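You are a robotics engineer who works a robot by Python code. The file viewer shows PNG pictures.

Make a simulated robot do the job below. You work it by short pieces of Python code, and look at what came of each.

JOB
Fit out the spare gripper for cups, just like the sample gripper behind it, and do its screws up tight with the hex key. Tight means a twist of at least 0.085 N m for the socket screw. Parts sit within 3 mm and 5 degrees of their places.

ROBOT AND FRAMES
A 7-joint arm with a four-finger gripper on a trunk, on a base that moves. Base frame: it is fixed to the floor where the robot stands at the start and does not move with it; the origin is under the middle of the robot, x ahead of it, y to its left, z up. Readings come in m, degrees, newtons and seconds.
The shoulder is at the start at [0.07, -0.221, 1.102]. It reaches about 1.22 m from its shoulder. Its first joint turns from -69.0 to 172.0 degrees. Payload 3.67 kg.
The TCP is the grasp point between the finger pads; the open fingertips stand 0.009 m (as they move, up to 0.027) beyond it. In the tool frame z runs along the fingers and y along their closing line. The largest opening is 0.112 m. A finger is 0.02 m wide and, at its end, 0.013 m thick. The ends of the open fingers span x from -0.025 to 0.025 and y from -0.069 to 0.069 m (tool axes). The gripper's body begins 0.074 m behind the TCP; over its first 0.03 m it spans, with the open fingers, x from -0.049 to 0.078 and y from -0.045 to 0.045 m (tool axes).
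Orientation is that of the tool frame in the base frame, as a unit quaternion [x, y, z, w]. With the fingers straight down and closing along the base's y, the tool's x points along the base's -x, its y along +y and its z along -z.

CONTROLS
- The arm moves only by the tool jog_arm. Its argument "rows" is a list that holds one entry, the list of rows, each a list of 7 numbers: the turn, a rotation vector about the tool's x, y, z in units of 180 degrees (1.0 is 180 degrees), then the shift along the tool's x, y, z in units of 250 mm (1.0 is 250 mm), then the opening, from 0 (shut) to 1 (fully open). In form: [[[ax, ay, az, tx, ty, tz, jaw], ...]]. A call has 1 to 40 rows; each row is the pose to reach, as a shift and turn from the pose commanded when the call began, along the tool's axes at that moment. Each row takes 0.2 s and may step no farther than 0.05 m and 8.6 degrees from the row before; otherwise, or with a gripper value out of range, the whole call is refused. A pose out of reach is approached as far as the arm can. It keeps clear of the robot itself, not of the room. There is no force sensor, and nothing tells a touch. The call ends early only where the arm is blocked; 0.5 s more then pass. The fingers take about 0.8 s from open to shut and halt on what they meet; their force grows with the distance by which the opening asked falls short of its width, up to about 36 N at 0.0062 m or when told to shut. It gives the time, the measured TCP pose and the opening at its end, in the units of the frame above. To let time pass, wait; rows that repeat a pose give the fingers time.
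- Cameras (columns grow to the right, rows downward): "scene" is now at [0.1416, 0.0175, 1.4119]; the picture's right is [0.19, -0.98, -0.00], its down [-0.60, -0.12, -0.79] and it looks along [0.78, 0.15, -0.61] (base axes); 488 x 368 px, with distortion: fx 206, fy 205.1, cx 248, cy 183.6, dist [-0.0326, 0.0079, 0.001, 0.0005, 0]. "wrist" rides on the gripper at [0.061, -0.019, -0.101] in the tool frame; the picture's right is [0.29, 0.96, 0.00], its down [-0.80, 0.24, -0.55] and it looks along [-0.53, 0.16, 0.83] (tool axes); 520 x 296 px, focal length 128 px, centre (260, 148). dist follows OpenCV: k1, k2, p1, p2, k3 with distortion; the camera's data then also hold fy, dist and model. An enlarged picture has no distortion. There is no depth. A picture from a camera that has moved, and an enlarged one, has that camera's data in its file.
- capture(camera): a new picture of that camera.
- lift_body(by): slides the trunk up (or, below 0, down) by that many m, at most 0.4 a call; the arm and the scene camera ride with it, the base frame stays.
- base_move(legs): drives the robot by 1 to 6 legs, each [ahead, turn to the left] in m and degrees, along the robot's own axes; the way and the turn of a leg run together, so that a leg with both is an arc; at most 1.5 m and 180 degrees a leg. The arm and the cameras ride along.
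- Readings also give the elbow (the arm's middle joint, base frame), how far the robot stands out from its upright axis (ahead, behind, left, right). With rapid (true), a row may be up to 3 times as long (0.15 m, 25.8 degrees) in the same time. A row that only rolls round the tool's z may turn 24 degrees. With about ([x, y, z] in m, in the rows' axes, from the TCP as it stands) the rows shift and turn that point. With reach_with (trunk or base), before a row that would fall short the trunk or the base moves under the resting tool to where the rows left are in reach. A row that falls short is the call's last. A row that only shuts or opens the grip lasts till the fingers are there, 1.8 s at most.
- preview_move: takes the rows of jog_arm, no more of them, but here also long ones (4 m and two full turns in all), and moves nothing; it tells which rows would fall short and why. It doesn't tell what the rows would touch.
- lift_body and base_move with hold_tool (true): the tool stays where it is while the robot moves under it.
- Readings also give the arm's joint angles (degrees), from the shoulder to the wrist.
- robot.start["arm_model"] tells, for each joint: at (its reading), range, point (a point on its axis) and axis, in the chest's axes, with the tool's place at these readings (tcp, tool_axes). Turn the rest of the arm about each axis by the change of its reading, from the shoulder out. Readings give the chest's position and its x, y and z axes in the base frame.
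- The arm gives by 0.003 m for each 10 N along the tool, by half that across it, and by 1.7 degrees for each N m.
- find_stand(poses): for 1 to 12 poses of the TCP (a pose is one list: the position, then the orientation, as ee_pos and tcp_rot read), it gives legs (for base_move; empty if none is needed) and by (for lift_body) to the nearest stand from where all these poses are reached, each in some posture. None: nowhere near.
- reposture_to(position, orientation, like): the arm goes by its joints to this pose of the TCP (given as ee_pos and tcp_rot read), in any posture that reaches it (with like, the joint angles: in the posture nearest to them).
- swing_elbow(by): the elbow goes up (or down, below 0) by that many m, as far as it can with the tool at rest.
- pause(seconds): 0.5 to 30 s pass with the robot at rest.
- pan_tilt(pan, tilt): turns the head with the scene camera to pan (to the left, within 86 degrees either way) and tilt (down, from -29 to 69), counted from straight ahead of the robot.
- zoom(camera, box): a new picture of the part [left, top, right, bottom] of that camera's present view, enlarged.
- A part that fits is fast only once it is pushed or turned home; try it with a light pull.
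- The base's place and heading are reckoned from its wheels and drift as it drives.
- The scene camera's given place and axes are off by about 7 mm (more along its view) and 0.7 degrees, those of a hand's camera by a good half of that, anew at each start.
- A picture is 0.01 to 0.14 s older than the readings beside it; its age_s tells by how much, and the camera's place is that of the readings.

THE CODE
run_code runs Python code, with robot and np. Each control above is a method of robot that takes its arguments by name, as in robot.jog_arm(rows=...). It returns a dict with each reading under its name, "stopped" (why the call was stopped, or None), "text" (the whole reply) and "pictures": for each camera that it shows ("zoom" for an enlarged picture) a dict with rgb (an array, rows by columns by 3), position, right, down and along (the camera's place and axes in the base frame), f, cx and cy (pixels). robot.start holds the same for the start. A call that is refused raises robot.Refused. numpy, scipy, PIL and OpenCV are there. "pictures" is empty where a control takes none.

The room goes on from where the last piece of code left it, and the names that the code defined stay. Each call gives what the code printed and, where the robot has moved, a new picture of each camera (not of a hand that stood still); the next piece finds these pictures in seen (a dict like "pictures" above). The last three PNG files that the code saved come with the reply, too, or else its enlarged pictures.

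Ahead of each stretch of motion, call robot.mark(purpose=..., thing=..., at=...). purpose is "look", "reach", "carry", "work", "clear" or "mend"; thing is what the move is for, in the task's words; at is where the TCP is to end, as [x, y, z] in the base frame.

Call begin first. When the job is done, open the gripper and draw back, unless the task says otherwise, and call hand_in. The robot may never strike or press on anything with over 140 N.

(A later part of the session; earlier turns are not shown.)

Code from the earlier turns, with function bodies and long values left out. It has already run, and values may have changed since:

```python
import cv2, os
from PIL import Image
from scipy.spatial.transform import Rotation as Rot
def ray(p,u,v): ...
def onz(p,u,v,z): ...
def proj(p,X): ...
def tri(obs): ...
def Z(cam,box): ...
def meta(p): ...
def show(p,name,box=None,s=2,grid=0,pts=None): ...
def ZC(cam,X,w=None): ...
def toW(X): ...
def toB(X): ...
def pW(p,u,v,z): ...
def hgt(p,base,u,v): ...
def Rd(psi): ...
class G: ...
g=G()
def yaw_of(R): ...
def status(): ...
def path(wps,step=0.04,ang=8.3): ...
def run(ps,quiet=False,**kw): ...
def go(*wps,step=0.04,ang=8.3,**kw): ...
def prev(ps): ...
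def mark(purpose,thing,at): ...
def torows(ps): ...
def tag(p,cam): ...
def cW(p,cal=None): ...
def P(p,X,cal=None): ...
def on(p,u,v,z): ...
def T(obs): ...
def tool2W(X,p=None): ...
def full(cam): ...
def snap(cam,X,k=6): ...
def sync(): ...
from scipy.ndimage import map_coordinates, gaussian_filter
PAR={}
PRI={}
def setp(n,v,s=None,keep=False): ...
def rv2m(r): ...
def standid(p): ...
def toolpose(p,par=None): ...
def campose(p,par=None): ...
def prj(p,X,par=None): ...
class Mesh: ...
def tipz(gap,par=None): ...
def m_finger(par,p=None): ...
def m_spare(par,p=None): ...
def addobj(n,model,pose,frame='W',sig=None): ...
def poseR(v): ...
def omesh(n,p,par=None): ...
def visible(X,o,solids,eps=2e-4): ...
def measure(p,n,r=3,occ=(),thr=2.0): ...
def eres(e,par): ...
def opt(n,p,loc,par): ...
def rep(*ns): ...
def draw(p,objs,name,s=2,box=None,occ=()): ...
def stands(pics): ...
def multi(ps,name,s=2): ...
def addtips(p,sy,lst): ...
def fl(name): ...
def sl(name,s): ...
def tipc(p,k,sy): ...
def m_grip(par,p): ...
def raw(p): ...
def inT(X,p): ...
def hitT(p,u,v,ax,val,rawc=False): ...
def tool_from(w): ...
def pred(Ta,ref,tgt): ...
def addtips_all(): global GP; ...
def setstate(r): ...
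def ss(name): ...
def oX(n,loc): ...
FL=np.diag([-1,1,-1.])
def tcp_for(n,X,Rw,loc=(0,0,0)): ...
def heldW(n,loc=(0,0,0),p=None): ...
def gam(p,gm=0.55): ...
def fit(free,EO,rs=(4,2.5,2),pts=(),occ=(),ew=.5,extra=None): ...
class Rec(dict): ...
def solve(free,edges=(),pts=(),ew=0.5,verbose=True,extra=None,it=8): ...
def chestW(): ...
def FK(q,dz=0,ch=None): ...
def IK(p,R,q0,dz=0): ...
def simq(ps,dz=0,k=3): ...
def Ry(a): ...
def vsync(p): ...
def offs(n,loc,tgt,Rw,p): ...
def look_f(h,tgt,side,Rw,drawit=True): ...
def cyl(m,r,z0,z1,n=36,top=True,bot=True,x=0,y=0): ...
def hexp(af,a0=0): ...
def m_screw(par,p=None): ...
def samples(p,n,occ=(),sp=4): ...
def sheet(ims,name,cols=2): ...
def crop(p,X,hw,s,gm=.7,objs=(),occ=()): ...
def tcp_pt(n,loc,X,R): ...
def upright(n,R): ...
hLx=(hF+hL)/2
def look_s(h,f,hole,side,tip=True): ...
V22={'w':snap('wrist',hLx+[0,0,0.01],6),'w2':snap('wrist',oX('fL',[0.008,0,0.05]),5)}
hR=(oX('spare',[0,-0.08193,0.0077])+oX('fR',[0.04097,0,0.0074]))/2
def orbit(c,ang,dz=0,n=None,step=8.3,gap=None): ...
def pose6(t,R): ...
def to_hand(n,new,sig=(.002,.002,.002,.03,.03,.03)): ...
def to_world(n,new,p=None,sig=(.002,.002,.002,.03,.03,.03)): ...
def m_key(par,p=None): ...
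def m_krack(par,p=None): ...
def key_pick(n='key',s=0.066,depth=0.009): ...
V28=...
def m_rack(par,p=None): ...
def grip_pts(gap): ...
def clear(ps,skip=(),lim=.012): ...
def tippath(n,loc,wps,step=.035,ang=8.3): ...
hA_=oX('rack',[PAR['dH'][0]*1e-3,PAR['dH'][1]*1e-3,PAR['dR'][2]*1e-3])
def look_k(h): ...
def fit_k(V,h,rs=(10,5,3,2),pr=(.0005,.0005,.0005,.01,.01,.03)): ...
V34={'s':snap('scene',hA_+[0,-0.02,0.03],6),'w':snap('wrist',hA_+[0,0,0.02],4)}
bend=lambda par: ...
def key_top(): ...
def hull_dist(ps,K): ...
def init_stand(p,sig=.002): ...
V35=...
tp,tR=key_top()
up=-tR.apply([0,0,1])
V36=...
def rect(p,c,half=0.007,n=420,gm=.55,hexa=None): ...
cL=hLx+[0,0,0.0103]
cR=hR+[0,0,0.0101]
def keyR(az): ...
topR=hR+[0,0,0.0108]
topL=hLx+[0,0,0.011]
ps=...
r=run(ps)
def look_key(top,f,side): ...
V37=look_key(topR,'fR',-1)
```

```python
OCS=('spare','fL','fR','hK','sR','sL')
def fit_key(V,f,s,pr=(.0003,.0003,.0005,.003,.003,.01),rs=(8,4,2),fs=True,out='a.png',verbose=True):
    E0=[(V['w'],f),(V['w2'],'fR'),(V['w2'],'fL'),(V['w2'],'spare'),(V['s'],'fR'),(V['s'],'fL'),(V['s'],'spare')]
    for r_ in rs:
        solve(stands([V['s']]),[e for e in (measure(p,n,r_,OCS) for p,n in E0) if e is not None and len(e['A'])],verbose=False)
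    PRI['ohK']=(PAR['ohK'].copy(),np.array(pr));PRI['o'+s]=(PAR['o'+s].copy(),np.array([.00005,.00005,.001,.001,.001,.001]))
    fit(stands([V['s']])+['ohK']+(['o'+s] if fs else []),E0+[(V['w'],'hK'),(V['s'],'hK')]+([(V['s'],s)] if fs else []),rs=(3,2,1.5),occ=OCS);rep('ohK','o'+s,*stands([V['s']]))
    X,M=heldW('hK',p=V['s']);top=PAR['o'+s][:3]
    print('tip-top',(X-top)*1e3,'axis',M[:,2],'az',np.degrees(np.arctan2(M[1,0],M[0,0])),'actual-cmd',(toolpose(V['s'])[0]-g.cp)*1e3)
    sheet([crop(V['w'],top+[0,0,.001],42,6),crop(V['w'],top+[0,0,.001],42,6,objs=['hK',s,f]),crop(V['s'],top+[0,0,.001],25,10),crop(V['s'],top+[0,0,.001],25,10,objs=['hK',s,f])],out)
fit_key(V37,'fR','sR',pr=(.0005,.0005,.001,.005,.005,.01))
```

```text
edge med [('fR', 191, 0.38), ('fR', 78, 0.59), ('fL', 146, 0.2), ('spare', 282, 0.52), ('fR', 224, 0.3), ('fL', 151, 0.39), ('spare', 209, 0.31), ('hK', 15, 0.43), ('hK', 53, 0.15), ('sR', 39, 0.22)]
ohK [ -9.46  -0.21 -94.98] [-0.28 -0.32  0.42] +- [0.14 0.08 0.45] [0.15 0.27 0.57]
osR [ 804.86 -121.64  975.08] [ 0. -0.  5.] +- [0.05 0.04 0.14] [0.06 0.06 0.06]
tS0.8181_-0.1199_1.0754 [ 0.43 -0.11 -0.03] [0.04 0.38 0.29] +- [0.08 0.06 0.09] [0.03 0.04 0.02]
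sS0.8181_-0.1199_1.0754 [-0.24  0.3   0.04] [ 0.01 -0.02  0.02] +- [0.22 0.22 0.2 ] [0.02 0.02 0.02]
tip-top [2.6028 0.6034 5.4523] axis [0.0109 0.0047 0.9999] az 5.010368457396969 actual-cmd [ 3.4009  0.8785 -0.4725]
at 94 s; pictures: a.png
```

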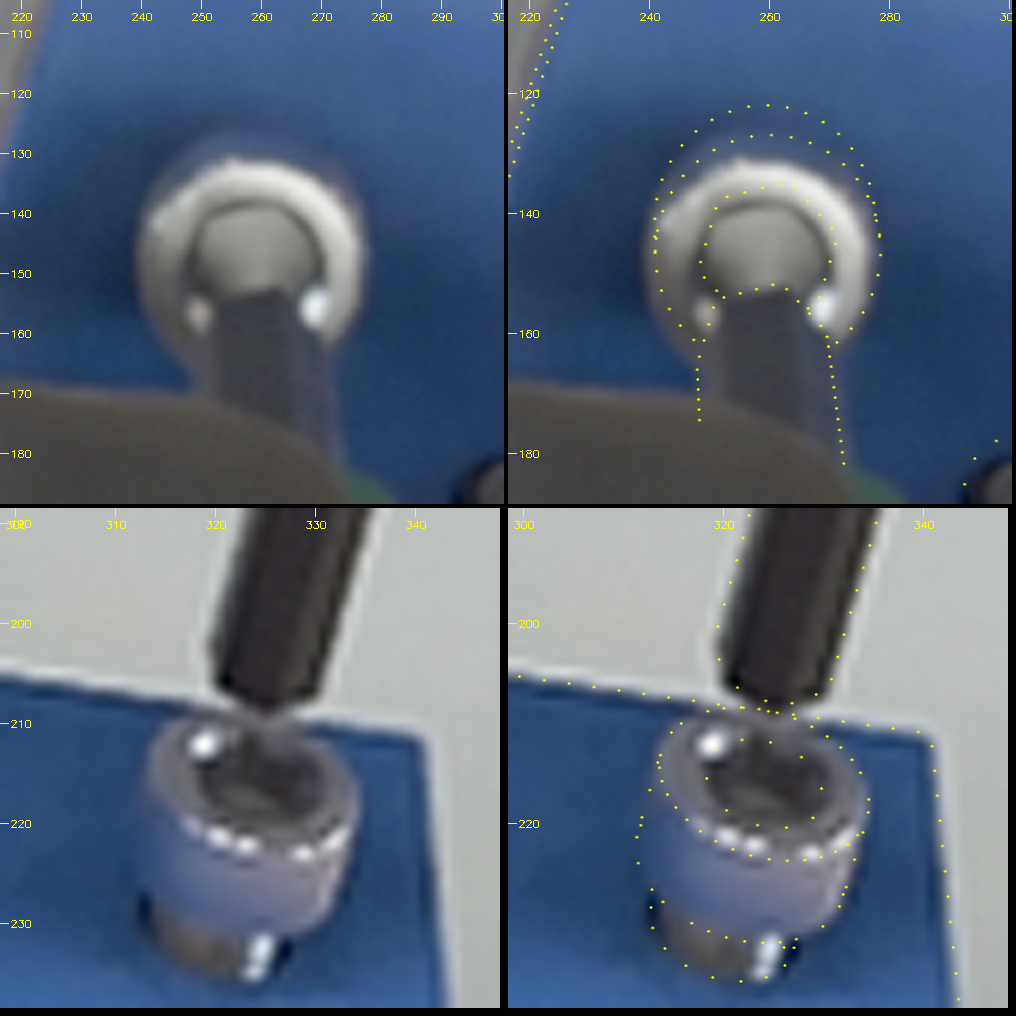

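```python
n='t'+standid(V37['s']);PAR[n][:]=0
solve(stands([V37['s']])[:1],pts=[(V37['w'],'sR',[0,0,-.0003],258.3,148.6,.3),(V37['w'],'fR',fl('pm'),322.3,131.5),(V37['w'],'fR',fl('pp'),299.8,188)])
fit_key(V37,'fR','sR',pr=(.0005,.0005,.001,.005,.005,.01),rs=(2,2,1.5))
draw(V37['w'],['hK','fR','sR','spare'],'b.png');draw(V37['w2'],['hK','fR','fL','spare'],'c.png')
```

```text
pt [[-0.1, 0.1], [0.2, -0.1], [0.2, -0.4]]
edge med [('fR', 258, 0.49), ('fR', 123, 0.47), ('fL', 146, 0.35), ('spare', 288, 0.49), ('fR', 224, 0.3), ('fL', 149, 0.39), ('spare', 209, 0.32), ('hK', 15, 0.58), ('hK', 55, 0.15), ('sR', 41, 0.2)]
ohK [ -9.56   0.05 -94.4 ] [-0.48 -0.33  0.31] +- [0.13 0.07 0.4 ] [0.15 0.26 0.57]
osR [ 804.86 -121.63  975.05] [-0. -0.  5.] +- [0.05 0.04 0.14] [0.06 0.06 0.06]
tS0.8181_-0.1199_1.0754 [-1.2  -0.19  0.06] [ 0.01  0.12 -0.17] +- [0.06 0.06 0.09] [0.03 0.03 0.02]
sS0.8181_-0.1199_1.0754 [-0.25  0.3   0.04] [ 0.01 -0.02  0.02] +- [0.22 0.22 0.2 ] [0.02 0.02 0.02]
tip-top [1.2763 0.7908 6.1112] axis [0.006  0.0087 0.9999] az 4.445747976688376 actual-cmd [ 1.774   0.7983 -0.3903]
at 94 s; pictures: a.png, b.png, c.png
```

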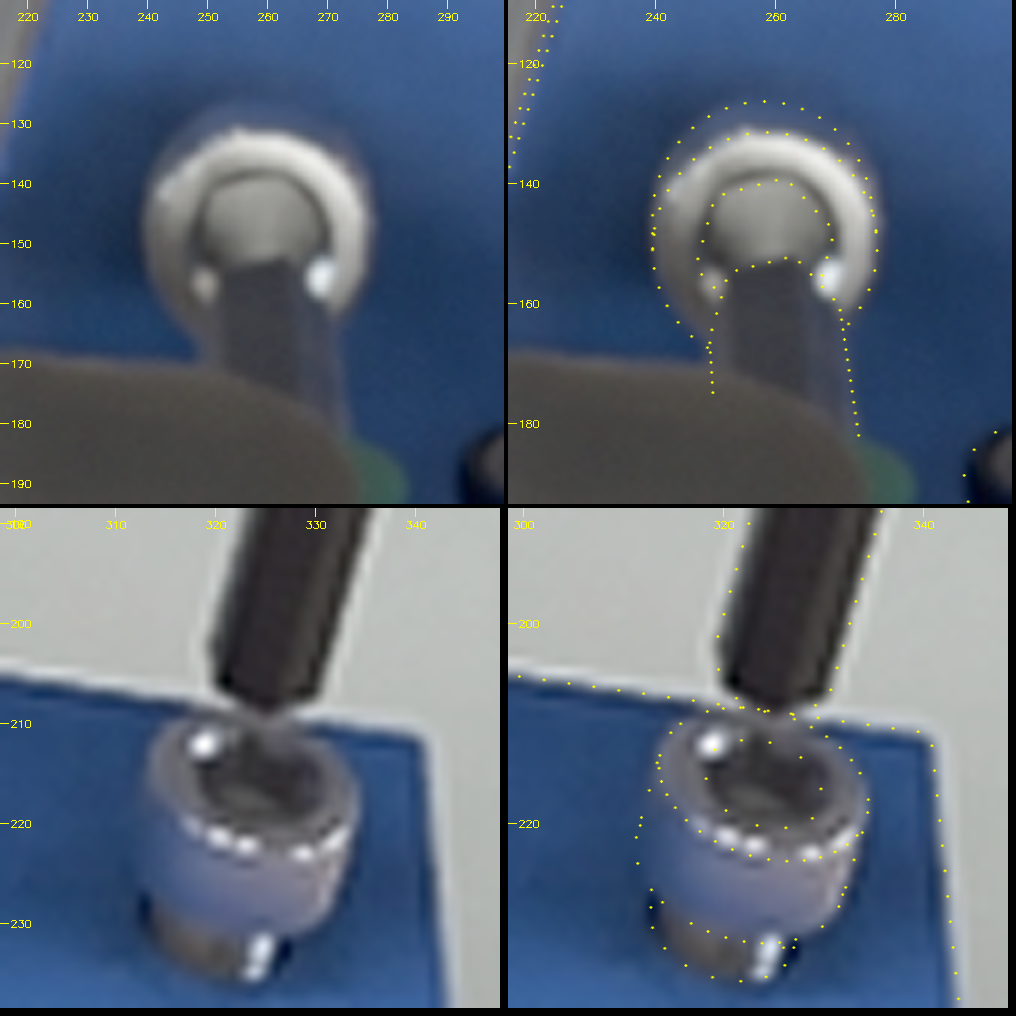

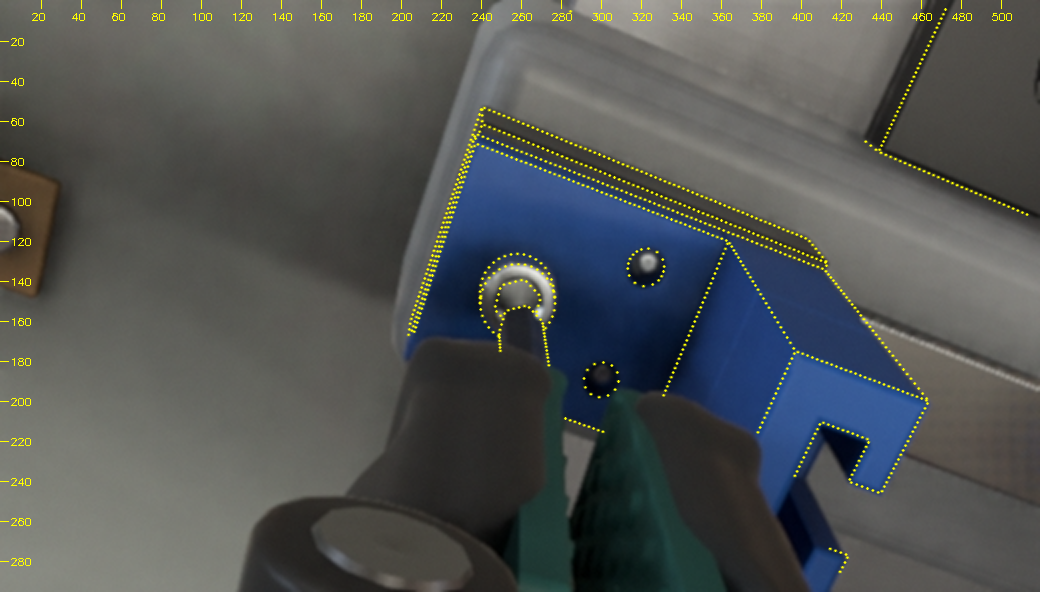

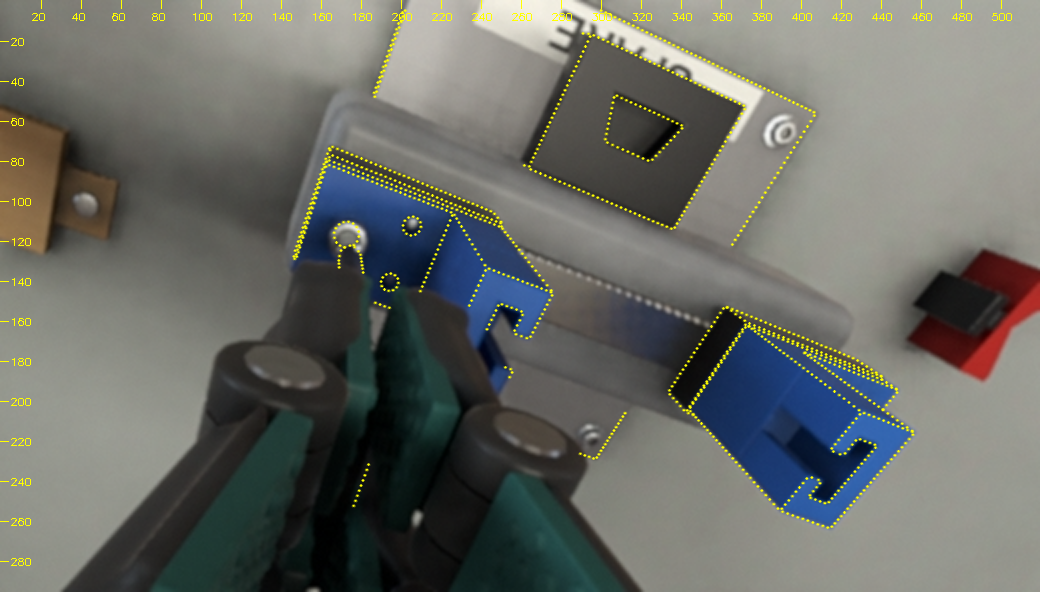

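```python
vsync(V37['s'])
topR=PAR['osR'][:3].copy()
psi0=4.7
R=Rd(psi0);p=tcp_pt('hK',[0,0,0],topR,R)
mark('work','socket screw (right), with the hex key',p-[0,0,0.003])
r=go((p+[0,0,0.0015],R,None,2),(p+[0,0,-0.0028],None,None,3))
def seed(V,prev):
    """start the stand fit from the commanded pose"""
    n='t'+standid(V['s']);PAR[n]=np.r_[(g.cp-V['s']['tp'])*0.5+0.5*PAR['t'+standid(prev['s'])][:3],PAR['t'+standid(prev['s'])][3:]]
V38=look_key(topR,'fR',-1);seed(V38,V37)
fit_key(V38,'fR','sR',pr=(.0002,.0002,.0001,.002,.002,.01),rs=(4,3,2),fs=False)
draw(V38['w'],['hK','fR','sR','spare'],'b.png')
```

```text
t 94.8 pW [ 0.8162 -0.1209  1.0656] yaw 4.80 gap 0.0055 err mm [ 1.8  0.  -1.1] deg [0.21 0.22 0.1 ] q [122.2, 42.2, 76.1, 120.4, 114.9, 85.7, -110.0] stop None
edge med [('fR', 245, 0.45), ('fR', 117, 0.46), ('fL', 147, 0.33), ('spare', 287, 0.46), ('fR', 221, 0.33), ('fL', 156, 0.41), ('spare', 202, 0.32), ('hK', 6, 0.76), ('hK', 42, 0.13)]
ohK [ -9.5    0.05 -94.4 ] [-0.48 -0.33  0.25] +- [0.14 0.08 0.1 ] [0.1  0.11 0.57]
osR [ 804.86 -121.63  975.05] [-0. -0.  5.] +- [ 0. -0.  0.] [-0. -0.  0.]
tS0.8162_-0.1209_1.0656 [-1.57 -0.6   1.02] [ 0.08  0.07 -0.18] +- [0.05 0.05 0.09] [0.03 0.03 0.02]
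sS0.8162_-0.1209_1.0656 [-0.27  0.18  0.06] [-0.   -0.01  0.01] +- [0.22 0.22 0.21] [0.02 0.02 0.02]
tip-top [-0.1385 -0.066  -2.8125] axis [-0.0014  0.0028  1.    ] az 4.86477352071583 actual-cmd [ 0.2679 -0.5659 -0.0584]
at 95 s; pictures: scene, wrist, a.png, b.png
```

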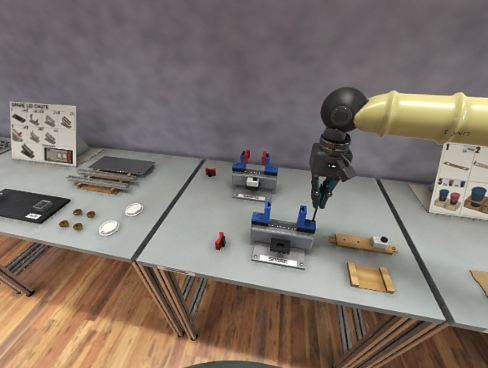

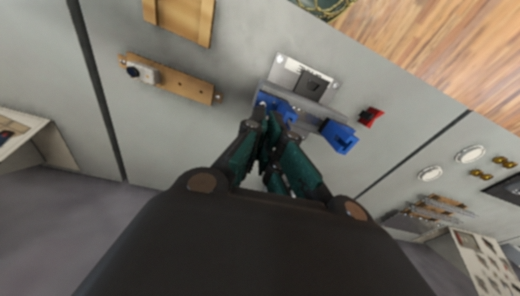

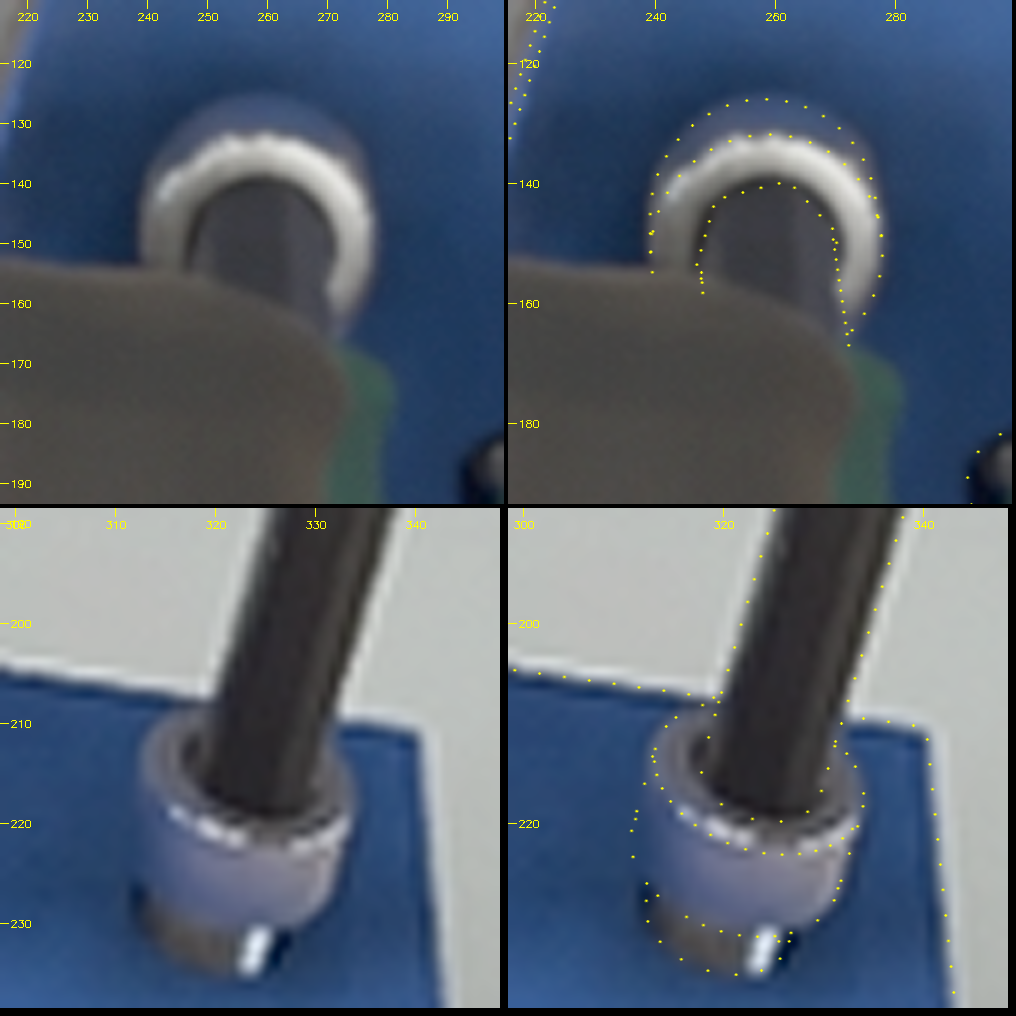

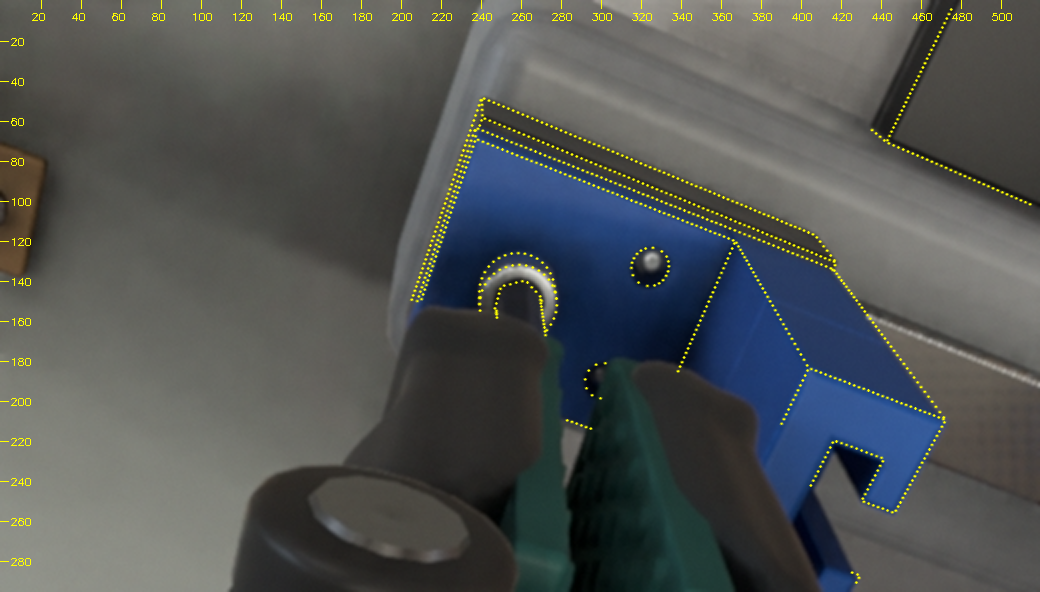

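```python
KT=FL@PAR['ohK'][:3];print(KT)
def krun(seq,**kw):
    """seq: (clockwise angle deg, [du,dv,dz] of the tip in W) from the commanded pose"""
    rows=[[0.,0.,a/180.,*[float(x) for x in g.cR.inv().apply(d)/0.25],float(g.cj)] for a,d in seq]
    r=robot.jog_arm(rows=[rows],about=[float(x) for x in KT],**kw)
    a,d=seq[-1];X=g.cp+g.cR.apply(KT)+d;g.cR=g.cR*Rot.from_euler('z',a,degrees=True);g.cp=X-g.cR.apply(KT);setstate(r);status();return r
seq=[(22.5*i,np.array([0,0,-0.0006-0.00075*i/12])) for i in range(1,13)]
try:
    r=krun(seq)
except robot.Refused as e:
    print('refused',e)
```

```text
[0.0095 0.     0.0944]
refused row 1 steps farther than a row can; nothing moved
at 95 s; pictures: scene, wrist
```

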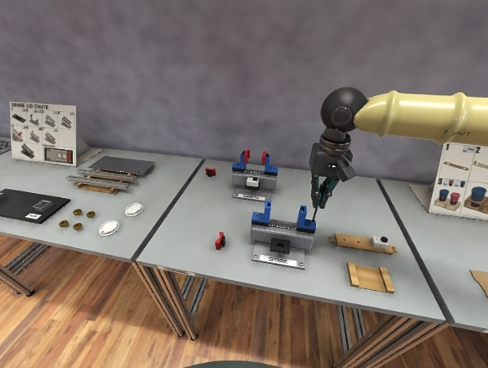

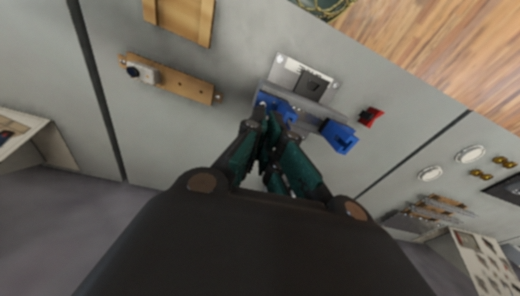

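```python
seq=[(18*i,np.array([0,0,-0.0006-0.00075*i/15])) for i in range(1,16)]
r=krun(seq,rapid=True)
V39=look_key(topR,'fR',-1);seed(V39,V38)
fit_key(V39,'fR','sR',pr=(.0002,.0002,.0001,.002,.002,.01),rs=(6,4,3,2))
draw(V39['w'],['hK','fR','sR','spare'],'b.png');draw(V39['w2'],['hK','fR','fL','spare'],'c.png')
```

```text
t 98.4 pW [ 0.8043 -0.1125  1.0655] yaw 94.74 gap 0.0055 err mm [ 0.1 -0.4  0.2] deg [-0.05  0.03  0.04] q [154.1, 23.7, 37.8, 121.6, 139.0, 57.6, 140.4] stop None
edge med [('fR', 151, 0.58), ('fR', 71, 0.71), ('spare', 130, 0.22), ('fR', 212, 0.37), ('fL', 150, 0.42), ('spare', 221, 0.31), ('hK', 4, 0.61), ('hK', 43, 0.27), ('sR', 29, 0.23)]
ohK [ -9.39  -0.1  -94.4 ] [-0.45 -0.26  0.4 ] +- [0.11 0.12 0.1 ] [0.11 0.1  0.57]
osR [ 804.87 -121.61  974.4 ] [ 0. -0.  5.] +- [0.05 0.05 0.17] [0.06 0.06 0.06]
tS0.8043_-0.1125_1.0655 [-0.8   0.77 -2.71] [0.09 0.05 0.01] +- [0.12 0.11 0.29] [0.06 0.06 0.06]
sS0.8043_-0.1125_1.0655 [-0.53  0.17  0.3 ] [-0.   -0.    0.01] +- [0.22 0.22 0.2 ] [0.02 0.02 0.02]
tip-top [-0.673   0.5826 -6.0497] axis [-0.0059 -0.0059  1.    ] az 95.13964879311047 actual-cmd [-0.7367  0.4161 -2.5384]
at 98 s; pictures: scene, wrist, a.png, b.png, c.png
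```

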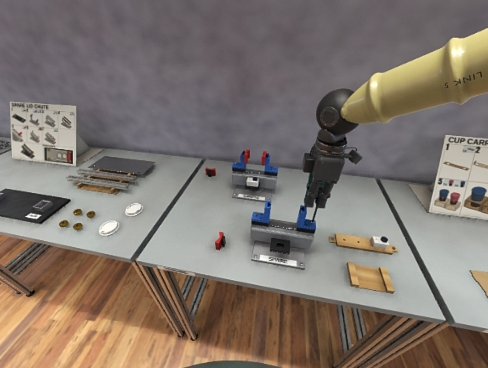

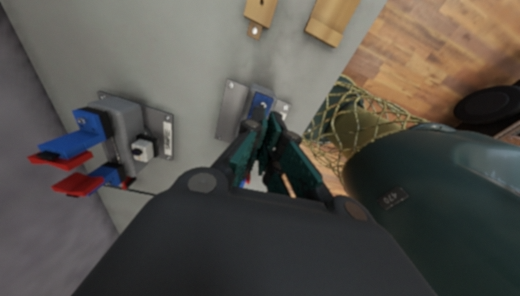

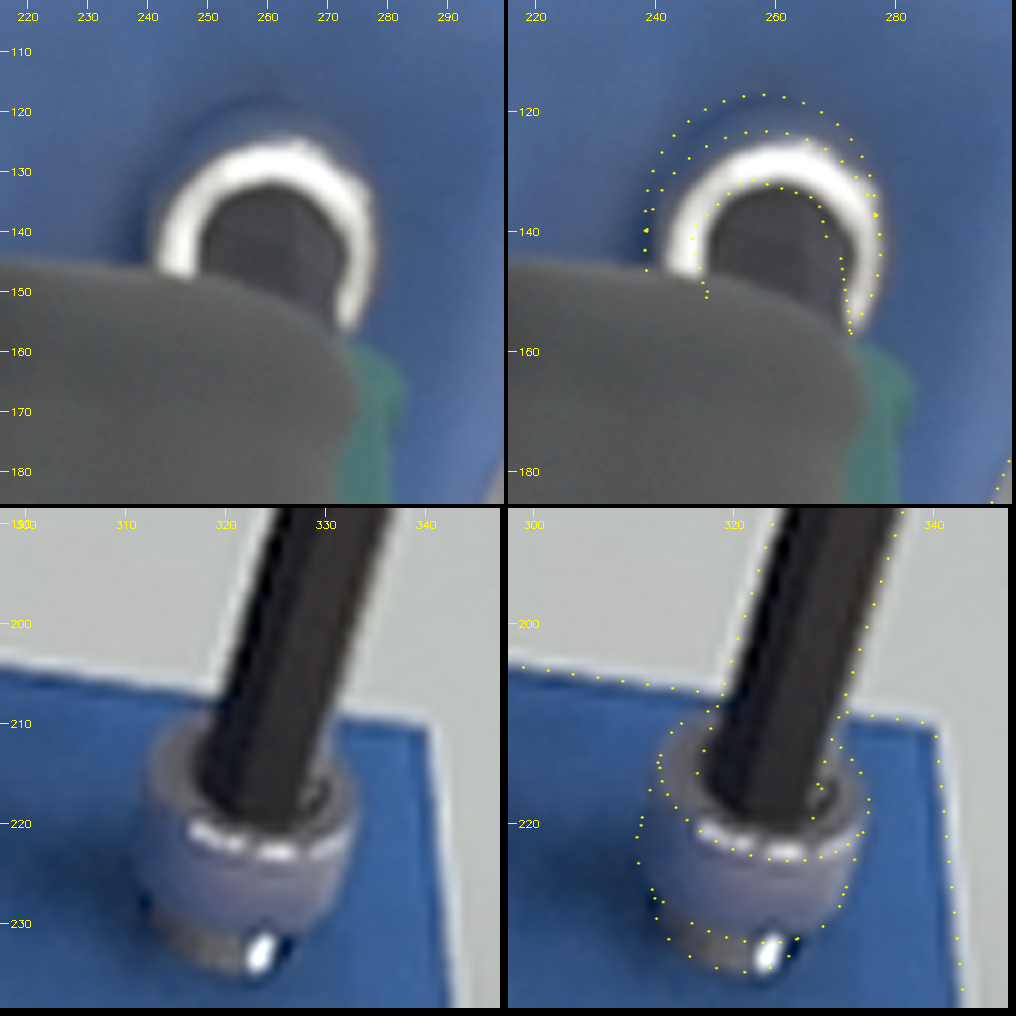

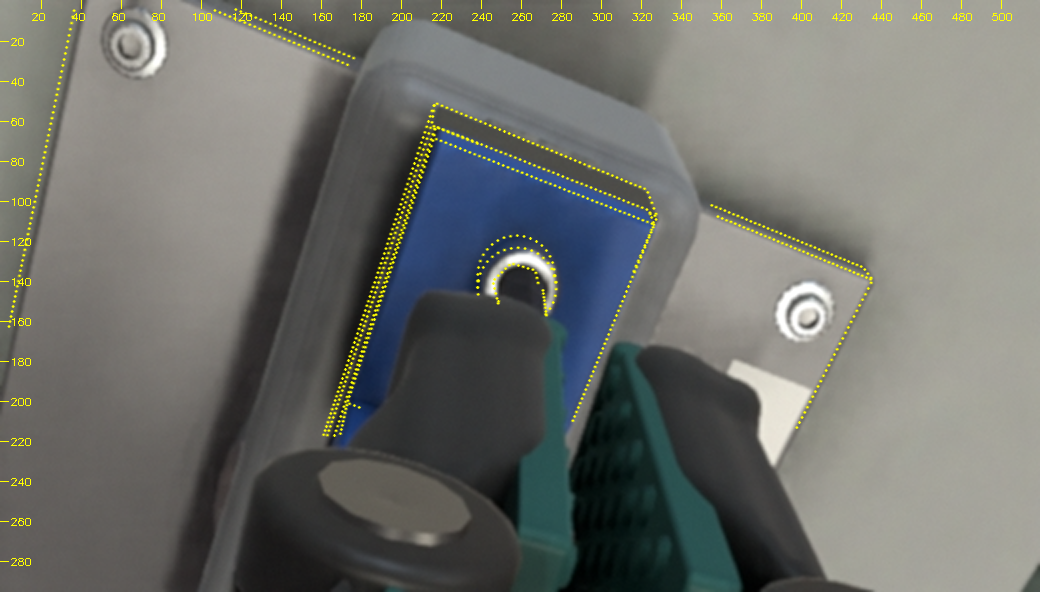

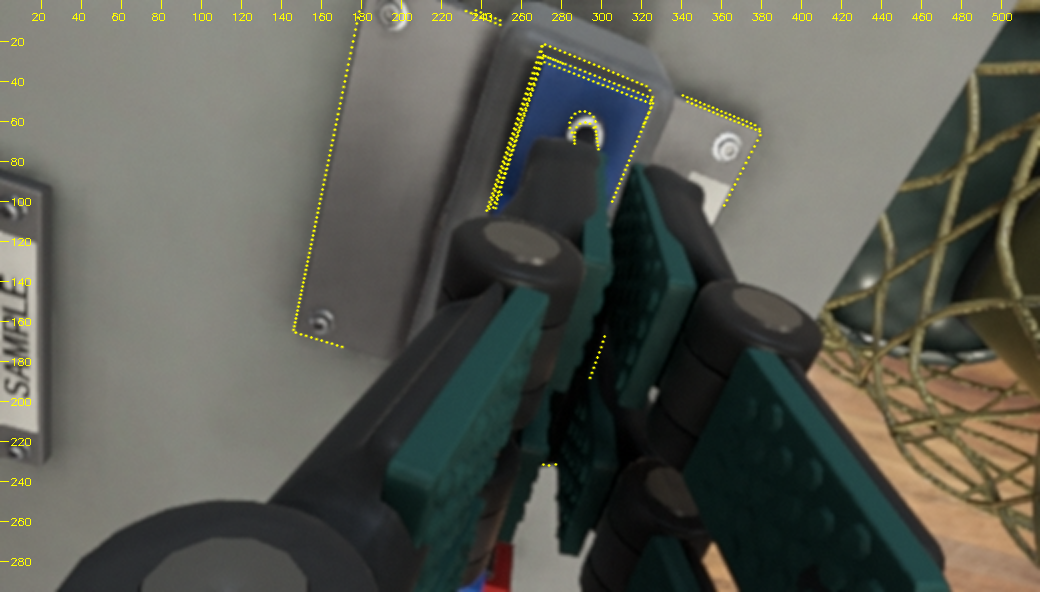

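```python
print(r['text'].split('\n')[6])
turnedR=54+270-5
def back(ang,lift=0.0062):
    n=int(np.ceil(ang/24.5));return [(-2,np.array([0,0,lift*.5])),(-3,np.array([0,0,lift])),(-3,np.array([0,0,lift]))]+[(-3-(ang-3)*i/n,np.array([0,0,lift])) for i in range(1,n+1)]
r=krun(back(304.5),rapid=True)
def gradim(p):
    if 'sm' not in p: p['sm']=gaussian_filter(p['rgb'].astype(float),(.7,.7,0))
    if 'gx' not in p: p['gy'],p['gx']=np.gradient(p['sm'],axis=(0,1))
    return p['gx'],p['gy']
def coarse(p,objs,occ,R=12):
    xs,ns=[],[]
    for n in objs:
        _,_,_,x,t=samples(p,n,occ);xs.append(x);ns.append(np.c_[-t[:,1],t[:,0]])
    x,N=np.vstack(xs),np.vstack(ns);gx,gy=gradim(p);H,W=gx.shape[:2];S=np.zeros((2*R+1,2*R+1))
    for dy in range(-R,R+1):
        for dx in range(-R,R+1):
            u=np.clip(np.round(x[:,0]+dx).astype(int),0,W-1);v=np.clip(np.round(x[:,1]+dy).astype(int),0,H-1)
            S[dy+R,dx+R]=np.sqrt(np.minimum(np.linalg.norm(gx[v,u]*N[:,:1]+gy[v,u]*N[:,1:],axis=1),25)).mean()
    i,j=np.unravel_index(S.argmax(),S.shape);return np.array([j-R,i-R])
def seed2(p,objs,X,occ=(),R=12):
    n='t'+standid(p);d=coarse(p,objs,occ,R);u,v=prj(p,np.array([X]))[0]+d
    Y=on(p,u,v,X[2]);PAR[n][:3]+=X-Y;return d
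def look_key(top,f,side):
    V={'w':snap('wrist',top+[0,0,0.002],6),'w2':snap('wrist',oX('spare',[0,side*0.03,0.01]),3),'s':snap('scene',top+[0,-side*0.04,0.012],6)}
    init_stand(V['s']);n='t'+standid(V['s']);PAR[n][2]=(g.cp[2]-V['s']['tp'][2])*.6
    print('seed',seed2(V['w'],[f,'s'+f[1],'spare'],top,OCS));return V
topR=PAR['osR'][:3].copy()
V40=look_key(topR,'fR',-1)
fit_key(V40,'fR','sR',pr=(.0003,.0003,.0003,.002,.002,.01),rs=(3,2,2))
draw(V40['w'],['hK','fR','sR','spare'],'b.png');print(r['text'].split('\n')[6])
```

```text
joints allow a turn about the tool's z of: [50.0, -340.0]
t 102.0 pW [ 0.8134 -0.1162  1.0694] yaw 39.32 gap 0.0055 err mm [ 1.1 -0.6 -2.1] deg [0.16 0.08 0.12] q [115.9, 42.5, 84.2, 120.3, 112.4, 90.6, -142.0] stop None
seed [-1 -1]
edge med [('fR', 125, 0.42), ('fR', 73, 0.44), ('spare', 192, 0.3), ('fR', 220, 0.31), ('fL', 147, 0.46), ('spare', 202, 0.34), ('hK', 12, 0.33), ('hK', 47, 0.18), ('sR', 34, 0.29)]
ohK [ -9.11   0.16 -94.45] [-0.47 -0.24  0.56] +- [0.09 0.08 0.25] [0.11 0.1  0.56]
osR [ 804.87 -121.6   974.36] [ 0. -0.  5.] +- [0.05 0.05 0.16] [0.06 0.06 0.06]
tS0.8134_-0.1162_1.0694 [-0.44  0.15  2.57] [0.13 0.12 0.15] +- [0.13 0.11 0.28] [0.06 0.06 0.05]
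sS0.8134_-0.1162_1.0694 [-0.52  0.15  0.32] [-0. -0. -0.] +- [0.22 0.22 0.2 ] [0.02 0.02 0.02]
tip-top [0.6392 0.3077 3.1578] axis [-0.005  -0.0014  1.    ] az 40.03124207015692 actual-cmd [ 0.6536 -0.4344  0.4797]
joints allow a turn about the tool's z of: [360.0, -30.0]
at 102 s; pictures: scene, wrist, a.png, b.png
```

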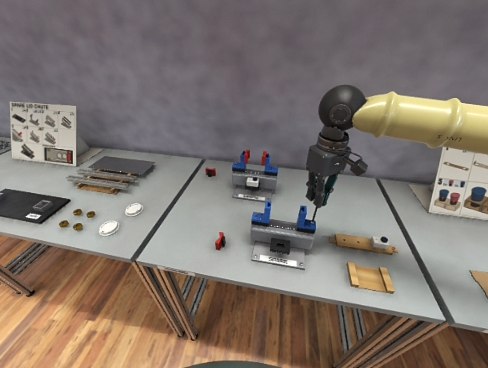

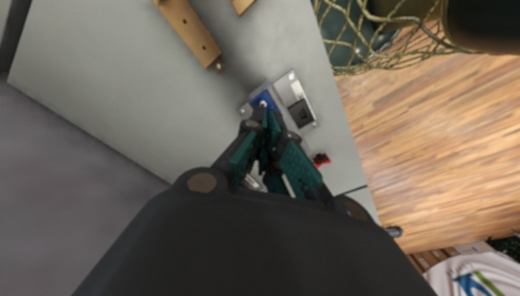

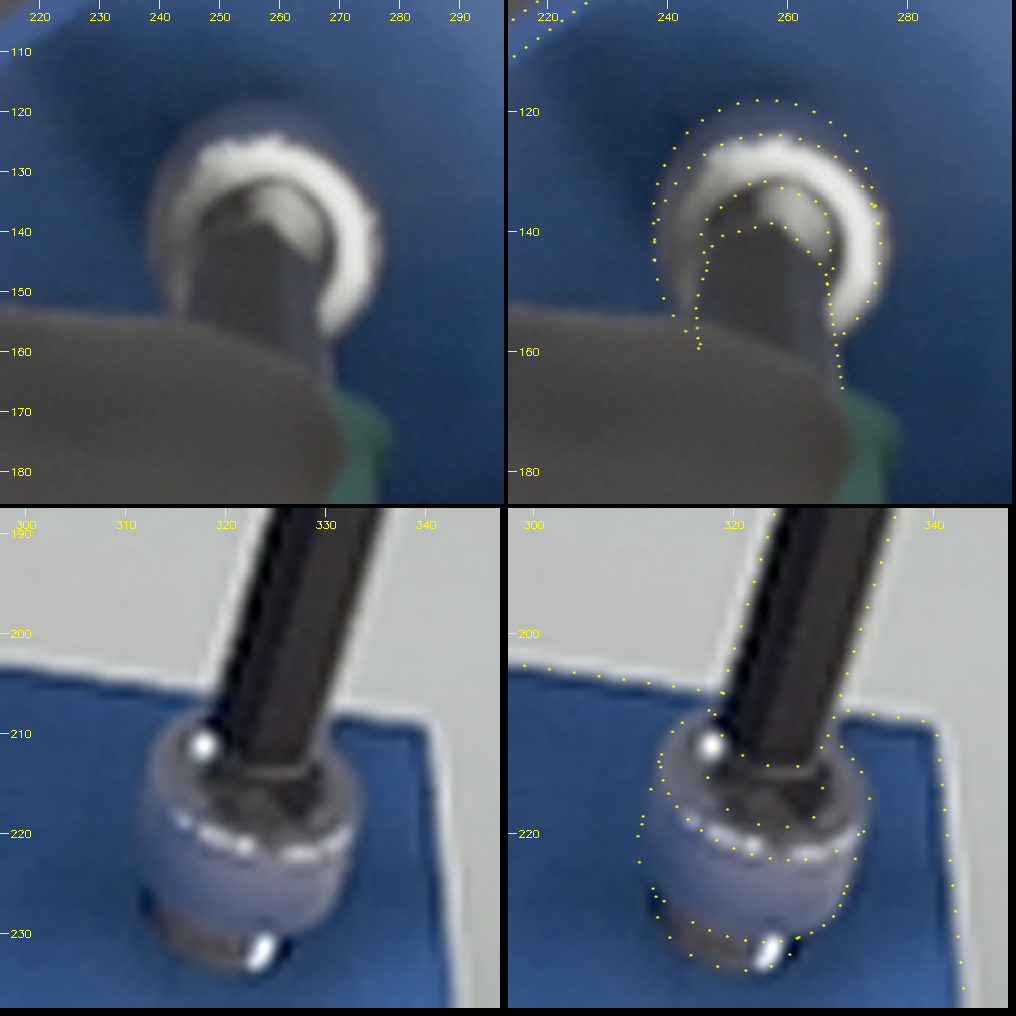

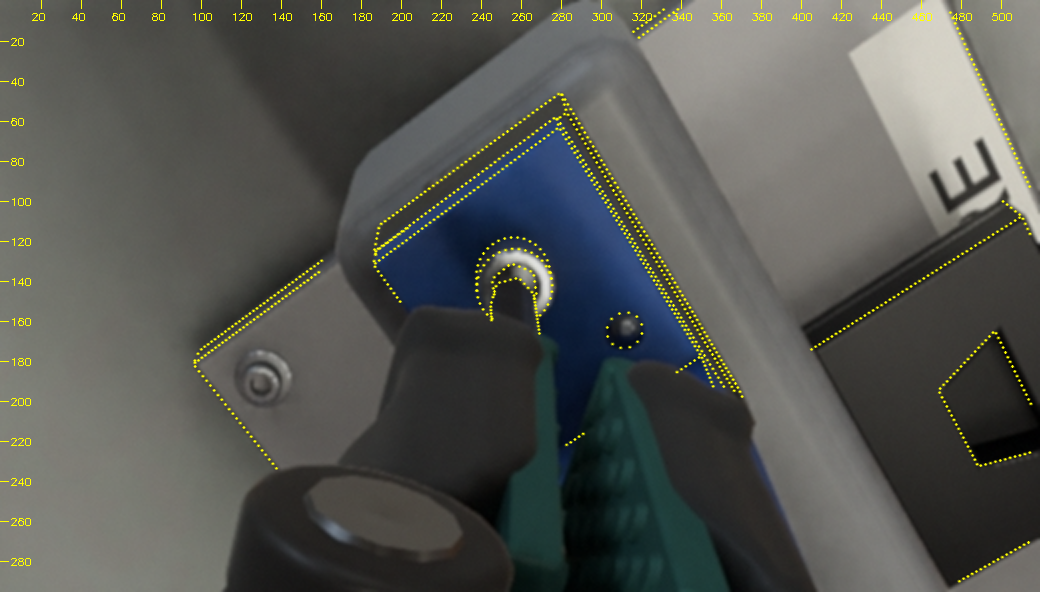

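```python
def cycle(V,s,ang=300,depth=0.0033,hover=0.0022,gain=1.0,ret=True):
    global KT
    vsync(V['s']);top=PAR['o'+s][:3];KT=FL@PAR['ohK'][:3]
    X=g.cp+g.cR.apply(KT);psi=yaw_of(g.cR)
    # keep the wrist axis upright: fold the small tilt into the commanded pose record
    d=(top-X)*[gain,gain,1];z=lambda h:d+[0,0,h]
    n=int(np.ceil(ang/19));adv=ang/360*0.001
    seq=[(0,z(0.001)),(0,z(-0.0012)),(0,z(-depth))]+[((ang+4.5)*i/n,z(-depth-adv*i/n)) for i in range(1,n+1)]
    if ret:
        e=ang+4.5;m=int(np.ceil(ang/24.5))
        seq+=[(e,z(-depth-adv)),(e-3,z(-adv-0.0005)),(e-3,z(-adv+hover)),(e-3,z(-adv+hover))]+[((e-3)*(1-i/m),z(-adv+hover)) for i in range(1,m+1)]
    g.cR=g.cR
    r=krun(seq,rapid=True);PAR['o'+s][2]-=adv
    return r
def tilt(): print('tool z',g.cR.apply([0,0,1]))
vsync(V40['s']);tilt()
r=cycle(V40,'sR');turnedR+=300
V41=look_key(PAR['osR'][:3].copy(),'fR',-1)
fit_key(V41,'fR','sR',pr=(.0003,.0003,.0003,.002,.002,.01),rs=(3,2,2));print(turnedR)
```

```text
tool z [-0.0035  0.005  -1.    ]
t 109.6 pW [ 0.8115 -0.1168  1.068 ] yaw 39.49 gap 0.0055 err mm [-0.8 -0.4 -2.2] deg [-0.11  0.04  0.02] q [115.1, 42.6, 84.9, 120.5, 112.1, 91.0, -141.8] stop None
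seed [ 3 -2]
edge med [('fR', 114, 0.39), ('fR', 67, 0.43), ('spare', 186, 0.32), ('fR', 218, 0.3), ('fL', 157, 0.38), ('spare', 203, 0.31), ('hK', 10, 0.7), ('hK', 47, 0.17), ('sR', 31, 0.26)]
ohK [ -8.8    0.1  -94.44] [-0.44 -0.27  0.72] +- [0.09 0.09 0.27] [0.11 0.1  0.56]
osR [ 804.87 -121.59  973.6 ] [-0.   -0.01  5.  ] +- [0.05 0.05 0.16] [0.06 0.06 0.06]
tS0.8115_-0.1168_1.0680 [ 0.69 -0.18  2.08] [0.11 0.07 0.09] +- [0.13 0.11 0.3 ] [0.06 0.06 0.05]
sS0.8115_-0.1168_1.0680 [-0.26  0.24  0.12] [-0.   -0.01  0.01] +- [0.22 0.22 0.2 ] [0.02 0.02 0.02]
tip-top [-0.0228 -0.4375  2.0802] axis [-0.0032 -0.0022  1.    ] az 40.30574933427473 actual-cmd [-0.1363 -0.5756 -0.0731]
619
at 110 s; pictures: scene, wrist, a.png
```

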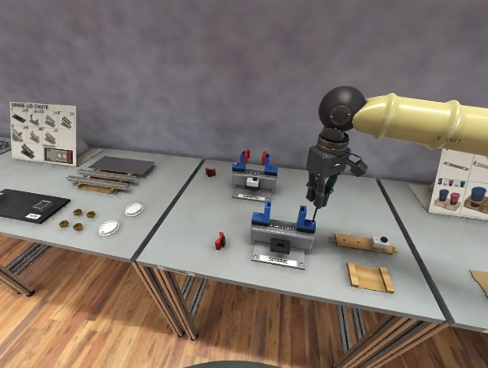

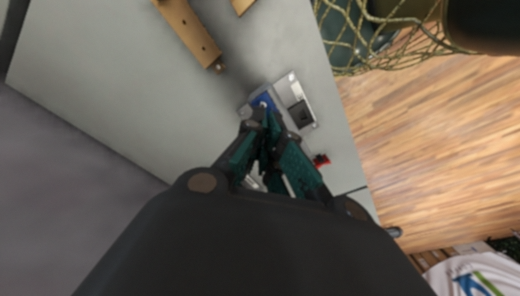

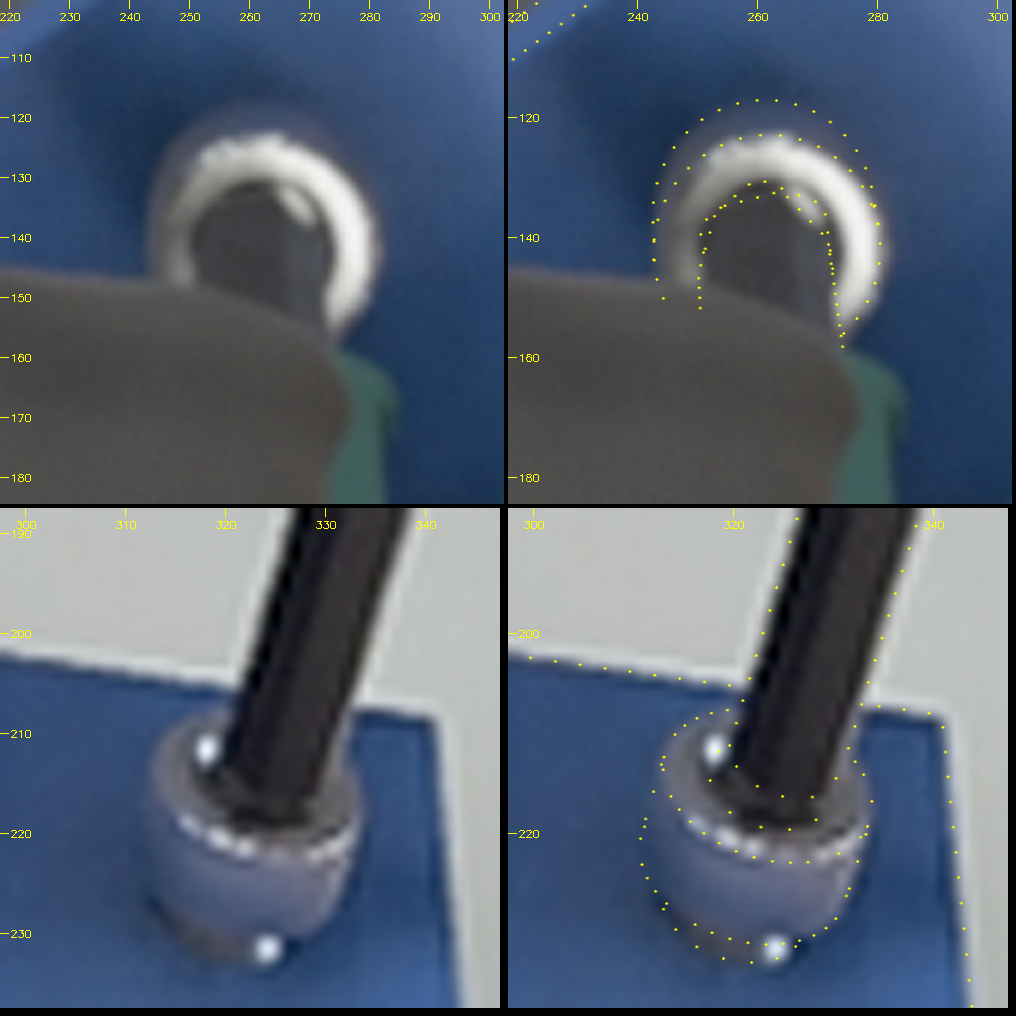

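```python
def cycles(V,s,f,side,n):
    ims=[]
    for k in range(n):
        z0=PAR['o'+s][2];r=cycle(V,s)
        V=look_key(PAR['o'+s][:3].copy(),f,side)
        fit_key(V,f,s,pr=(.0003,.0003,.0003,.002,.002,.01),rs=(3,2,2),out='/tmp/k.bmp');ims.append(np.array(Image.open('/tmp/k.bmp').resize((700,700))))
        adv=(z0-PAR['o'+s][2])*1e3;off=(heldW('hK',p=V['s'])[0]-PAR['o'+s][:3])*1e3;print('ADV',adv,'top',PAR['o'+s][2])
        if abs(adv-.83)>.3 or np.linalg.norm(off[:2])>1.6 or abs(g.gap-.0055)>.0006: print('check');break
    sheet(ims,'a.png');return V,k+1
V42,k=cycles(V41,'sR','fR',-1,2);turnedR+=300*k;print(turnedR)
```

```text
t 117.3 pW [ 0.8126 -0.1165  1.0681] yaw 39.37 gap 0.0055 err mm [ 0.4  0.  -1.3] deg [-0.36 -0.21 -0.22] q [114.4, 42.6, 85.6, 120.6, 111.8, 91.5, -141.4] stop None
seed [-3  0]
edge med [('fR', 117, 0.44), ('fR', 69, 0.41), ('spare', 211, 0.46), ('fR', 218, 0.29), ('fL', 150, 0.44), ('spare', 205, 0.29), ('hK', 13, 0.55), ('hK', 47, 0.17), ('sR', 31, 0.23)]
ohK [ -8.85   0.12 -94.53] [-0.43 -0.29  0.9 ] +- [0.09 0.08 0.26] [0.11 0.1  0.56]
osR [ 804.87 -121.59  972.68] [ 0.   -0.01  5.  ] +- [0.05 0.05 0.17] [0.06 0.06 0.06]
tS0.8126_-0.1165_1.0681 [-0.83  0.36  1.05] [0.17 0.11 0.04] +- [0.12 0.11 0.28] [0.06 0.06 0.05]
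sS0.8126_-0.1165_1.0681 [-0.44  0.19  0.25] [-0.01 -0.    0.01] +- [0.22 0.22 0.2 ] [0.02 0.02 0.02]
tip-top [-0.3425  0.0694  1.921 ] axis [-0.005   0.0008  1.    ] az 40.30810749799934 actual-cmd [-0.4136  0.3927 -0.2749]
ADV 0.9177690301924724 top 0.9726832482864528
t 125.0 pW [ 0.8134 -0.1162  1.067 ] yaw 39.20 gap 0.0055 err mm [ 1.3 -0.  -1.6] deg [ 0.1  -0.09 -0.21] q [113.9, 42.6, 86.3, 120.4, 111.6, 91.9, -141.3] stop None
seed [-1  1]
edge med [('fR', 119, 0.34), ('fR', 71, 0.44), ('spare', 185, 0.34), ('fR', 215, 0.32), ('fL', 148, 0.43), ('spare', 210, 0.31), ('hK', 13, 0.41), ('hK', 47, 0.15), ('sR', 34, 0.29)]
ohK [ -8.97   0.18 -94.57] [-0.45 -0.29  1.06] +- [0.09 0.08 0.26] [0.11 0.1  0.56]
osR [ 804.87 -121.58  971.84] [-0.   -0.01  5.  ] +- [0.05 0.05 0.18] [0.06 0.06 0.06]
tS0.8134_-0.1162_1.0670 [-0.55 -0.22  2.16] [0.1  0.13 0.14] +- [0.12 0.1  0.28] [0.05 0.06 0.05]
sS0.8134_-0.1162_1.0670 [-0.45  0.16  0.24] [-0. -0.  0.] +- [0.22 0.22 0.2 ] [0.02 0.02 0.02]
tip-top [0.5363 0.0595 2.7563] axis [-0.0044 -0.0025  1.    ] az 40.404300611758856 actual-cmd [ 0.7368 -0.2493  0.6034]
ADV 0.8403858559363764 top 0.9718428624305164
1219
at 125 s; pictures: scene, wrist, a.png
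```

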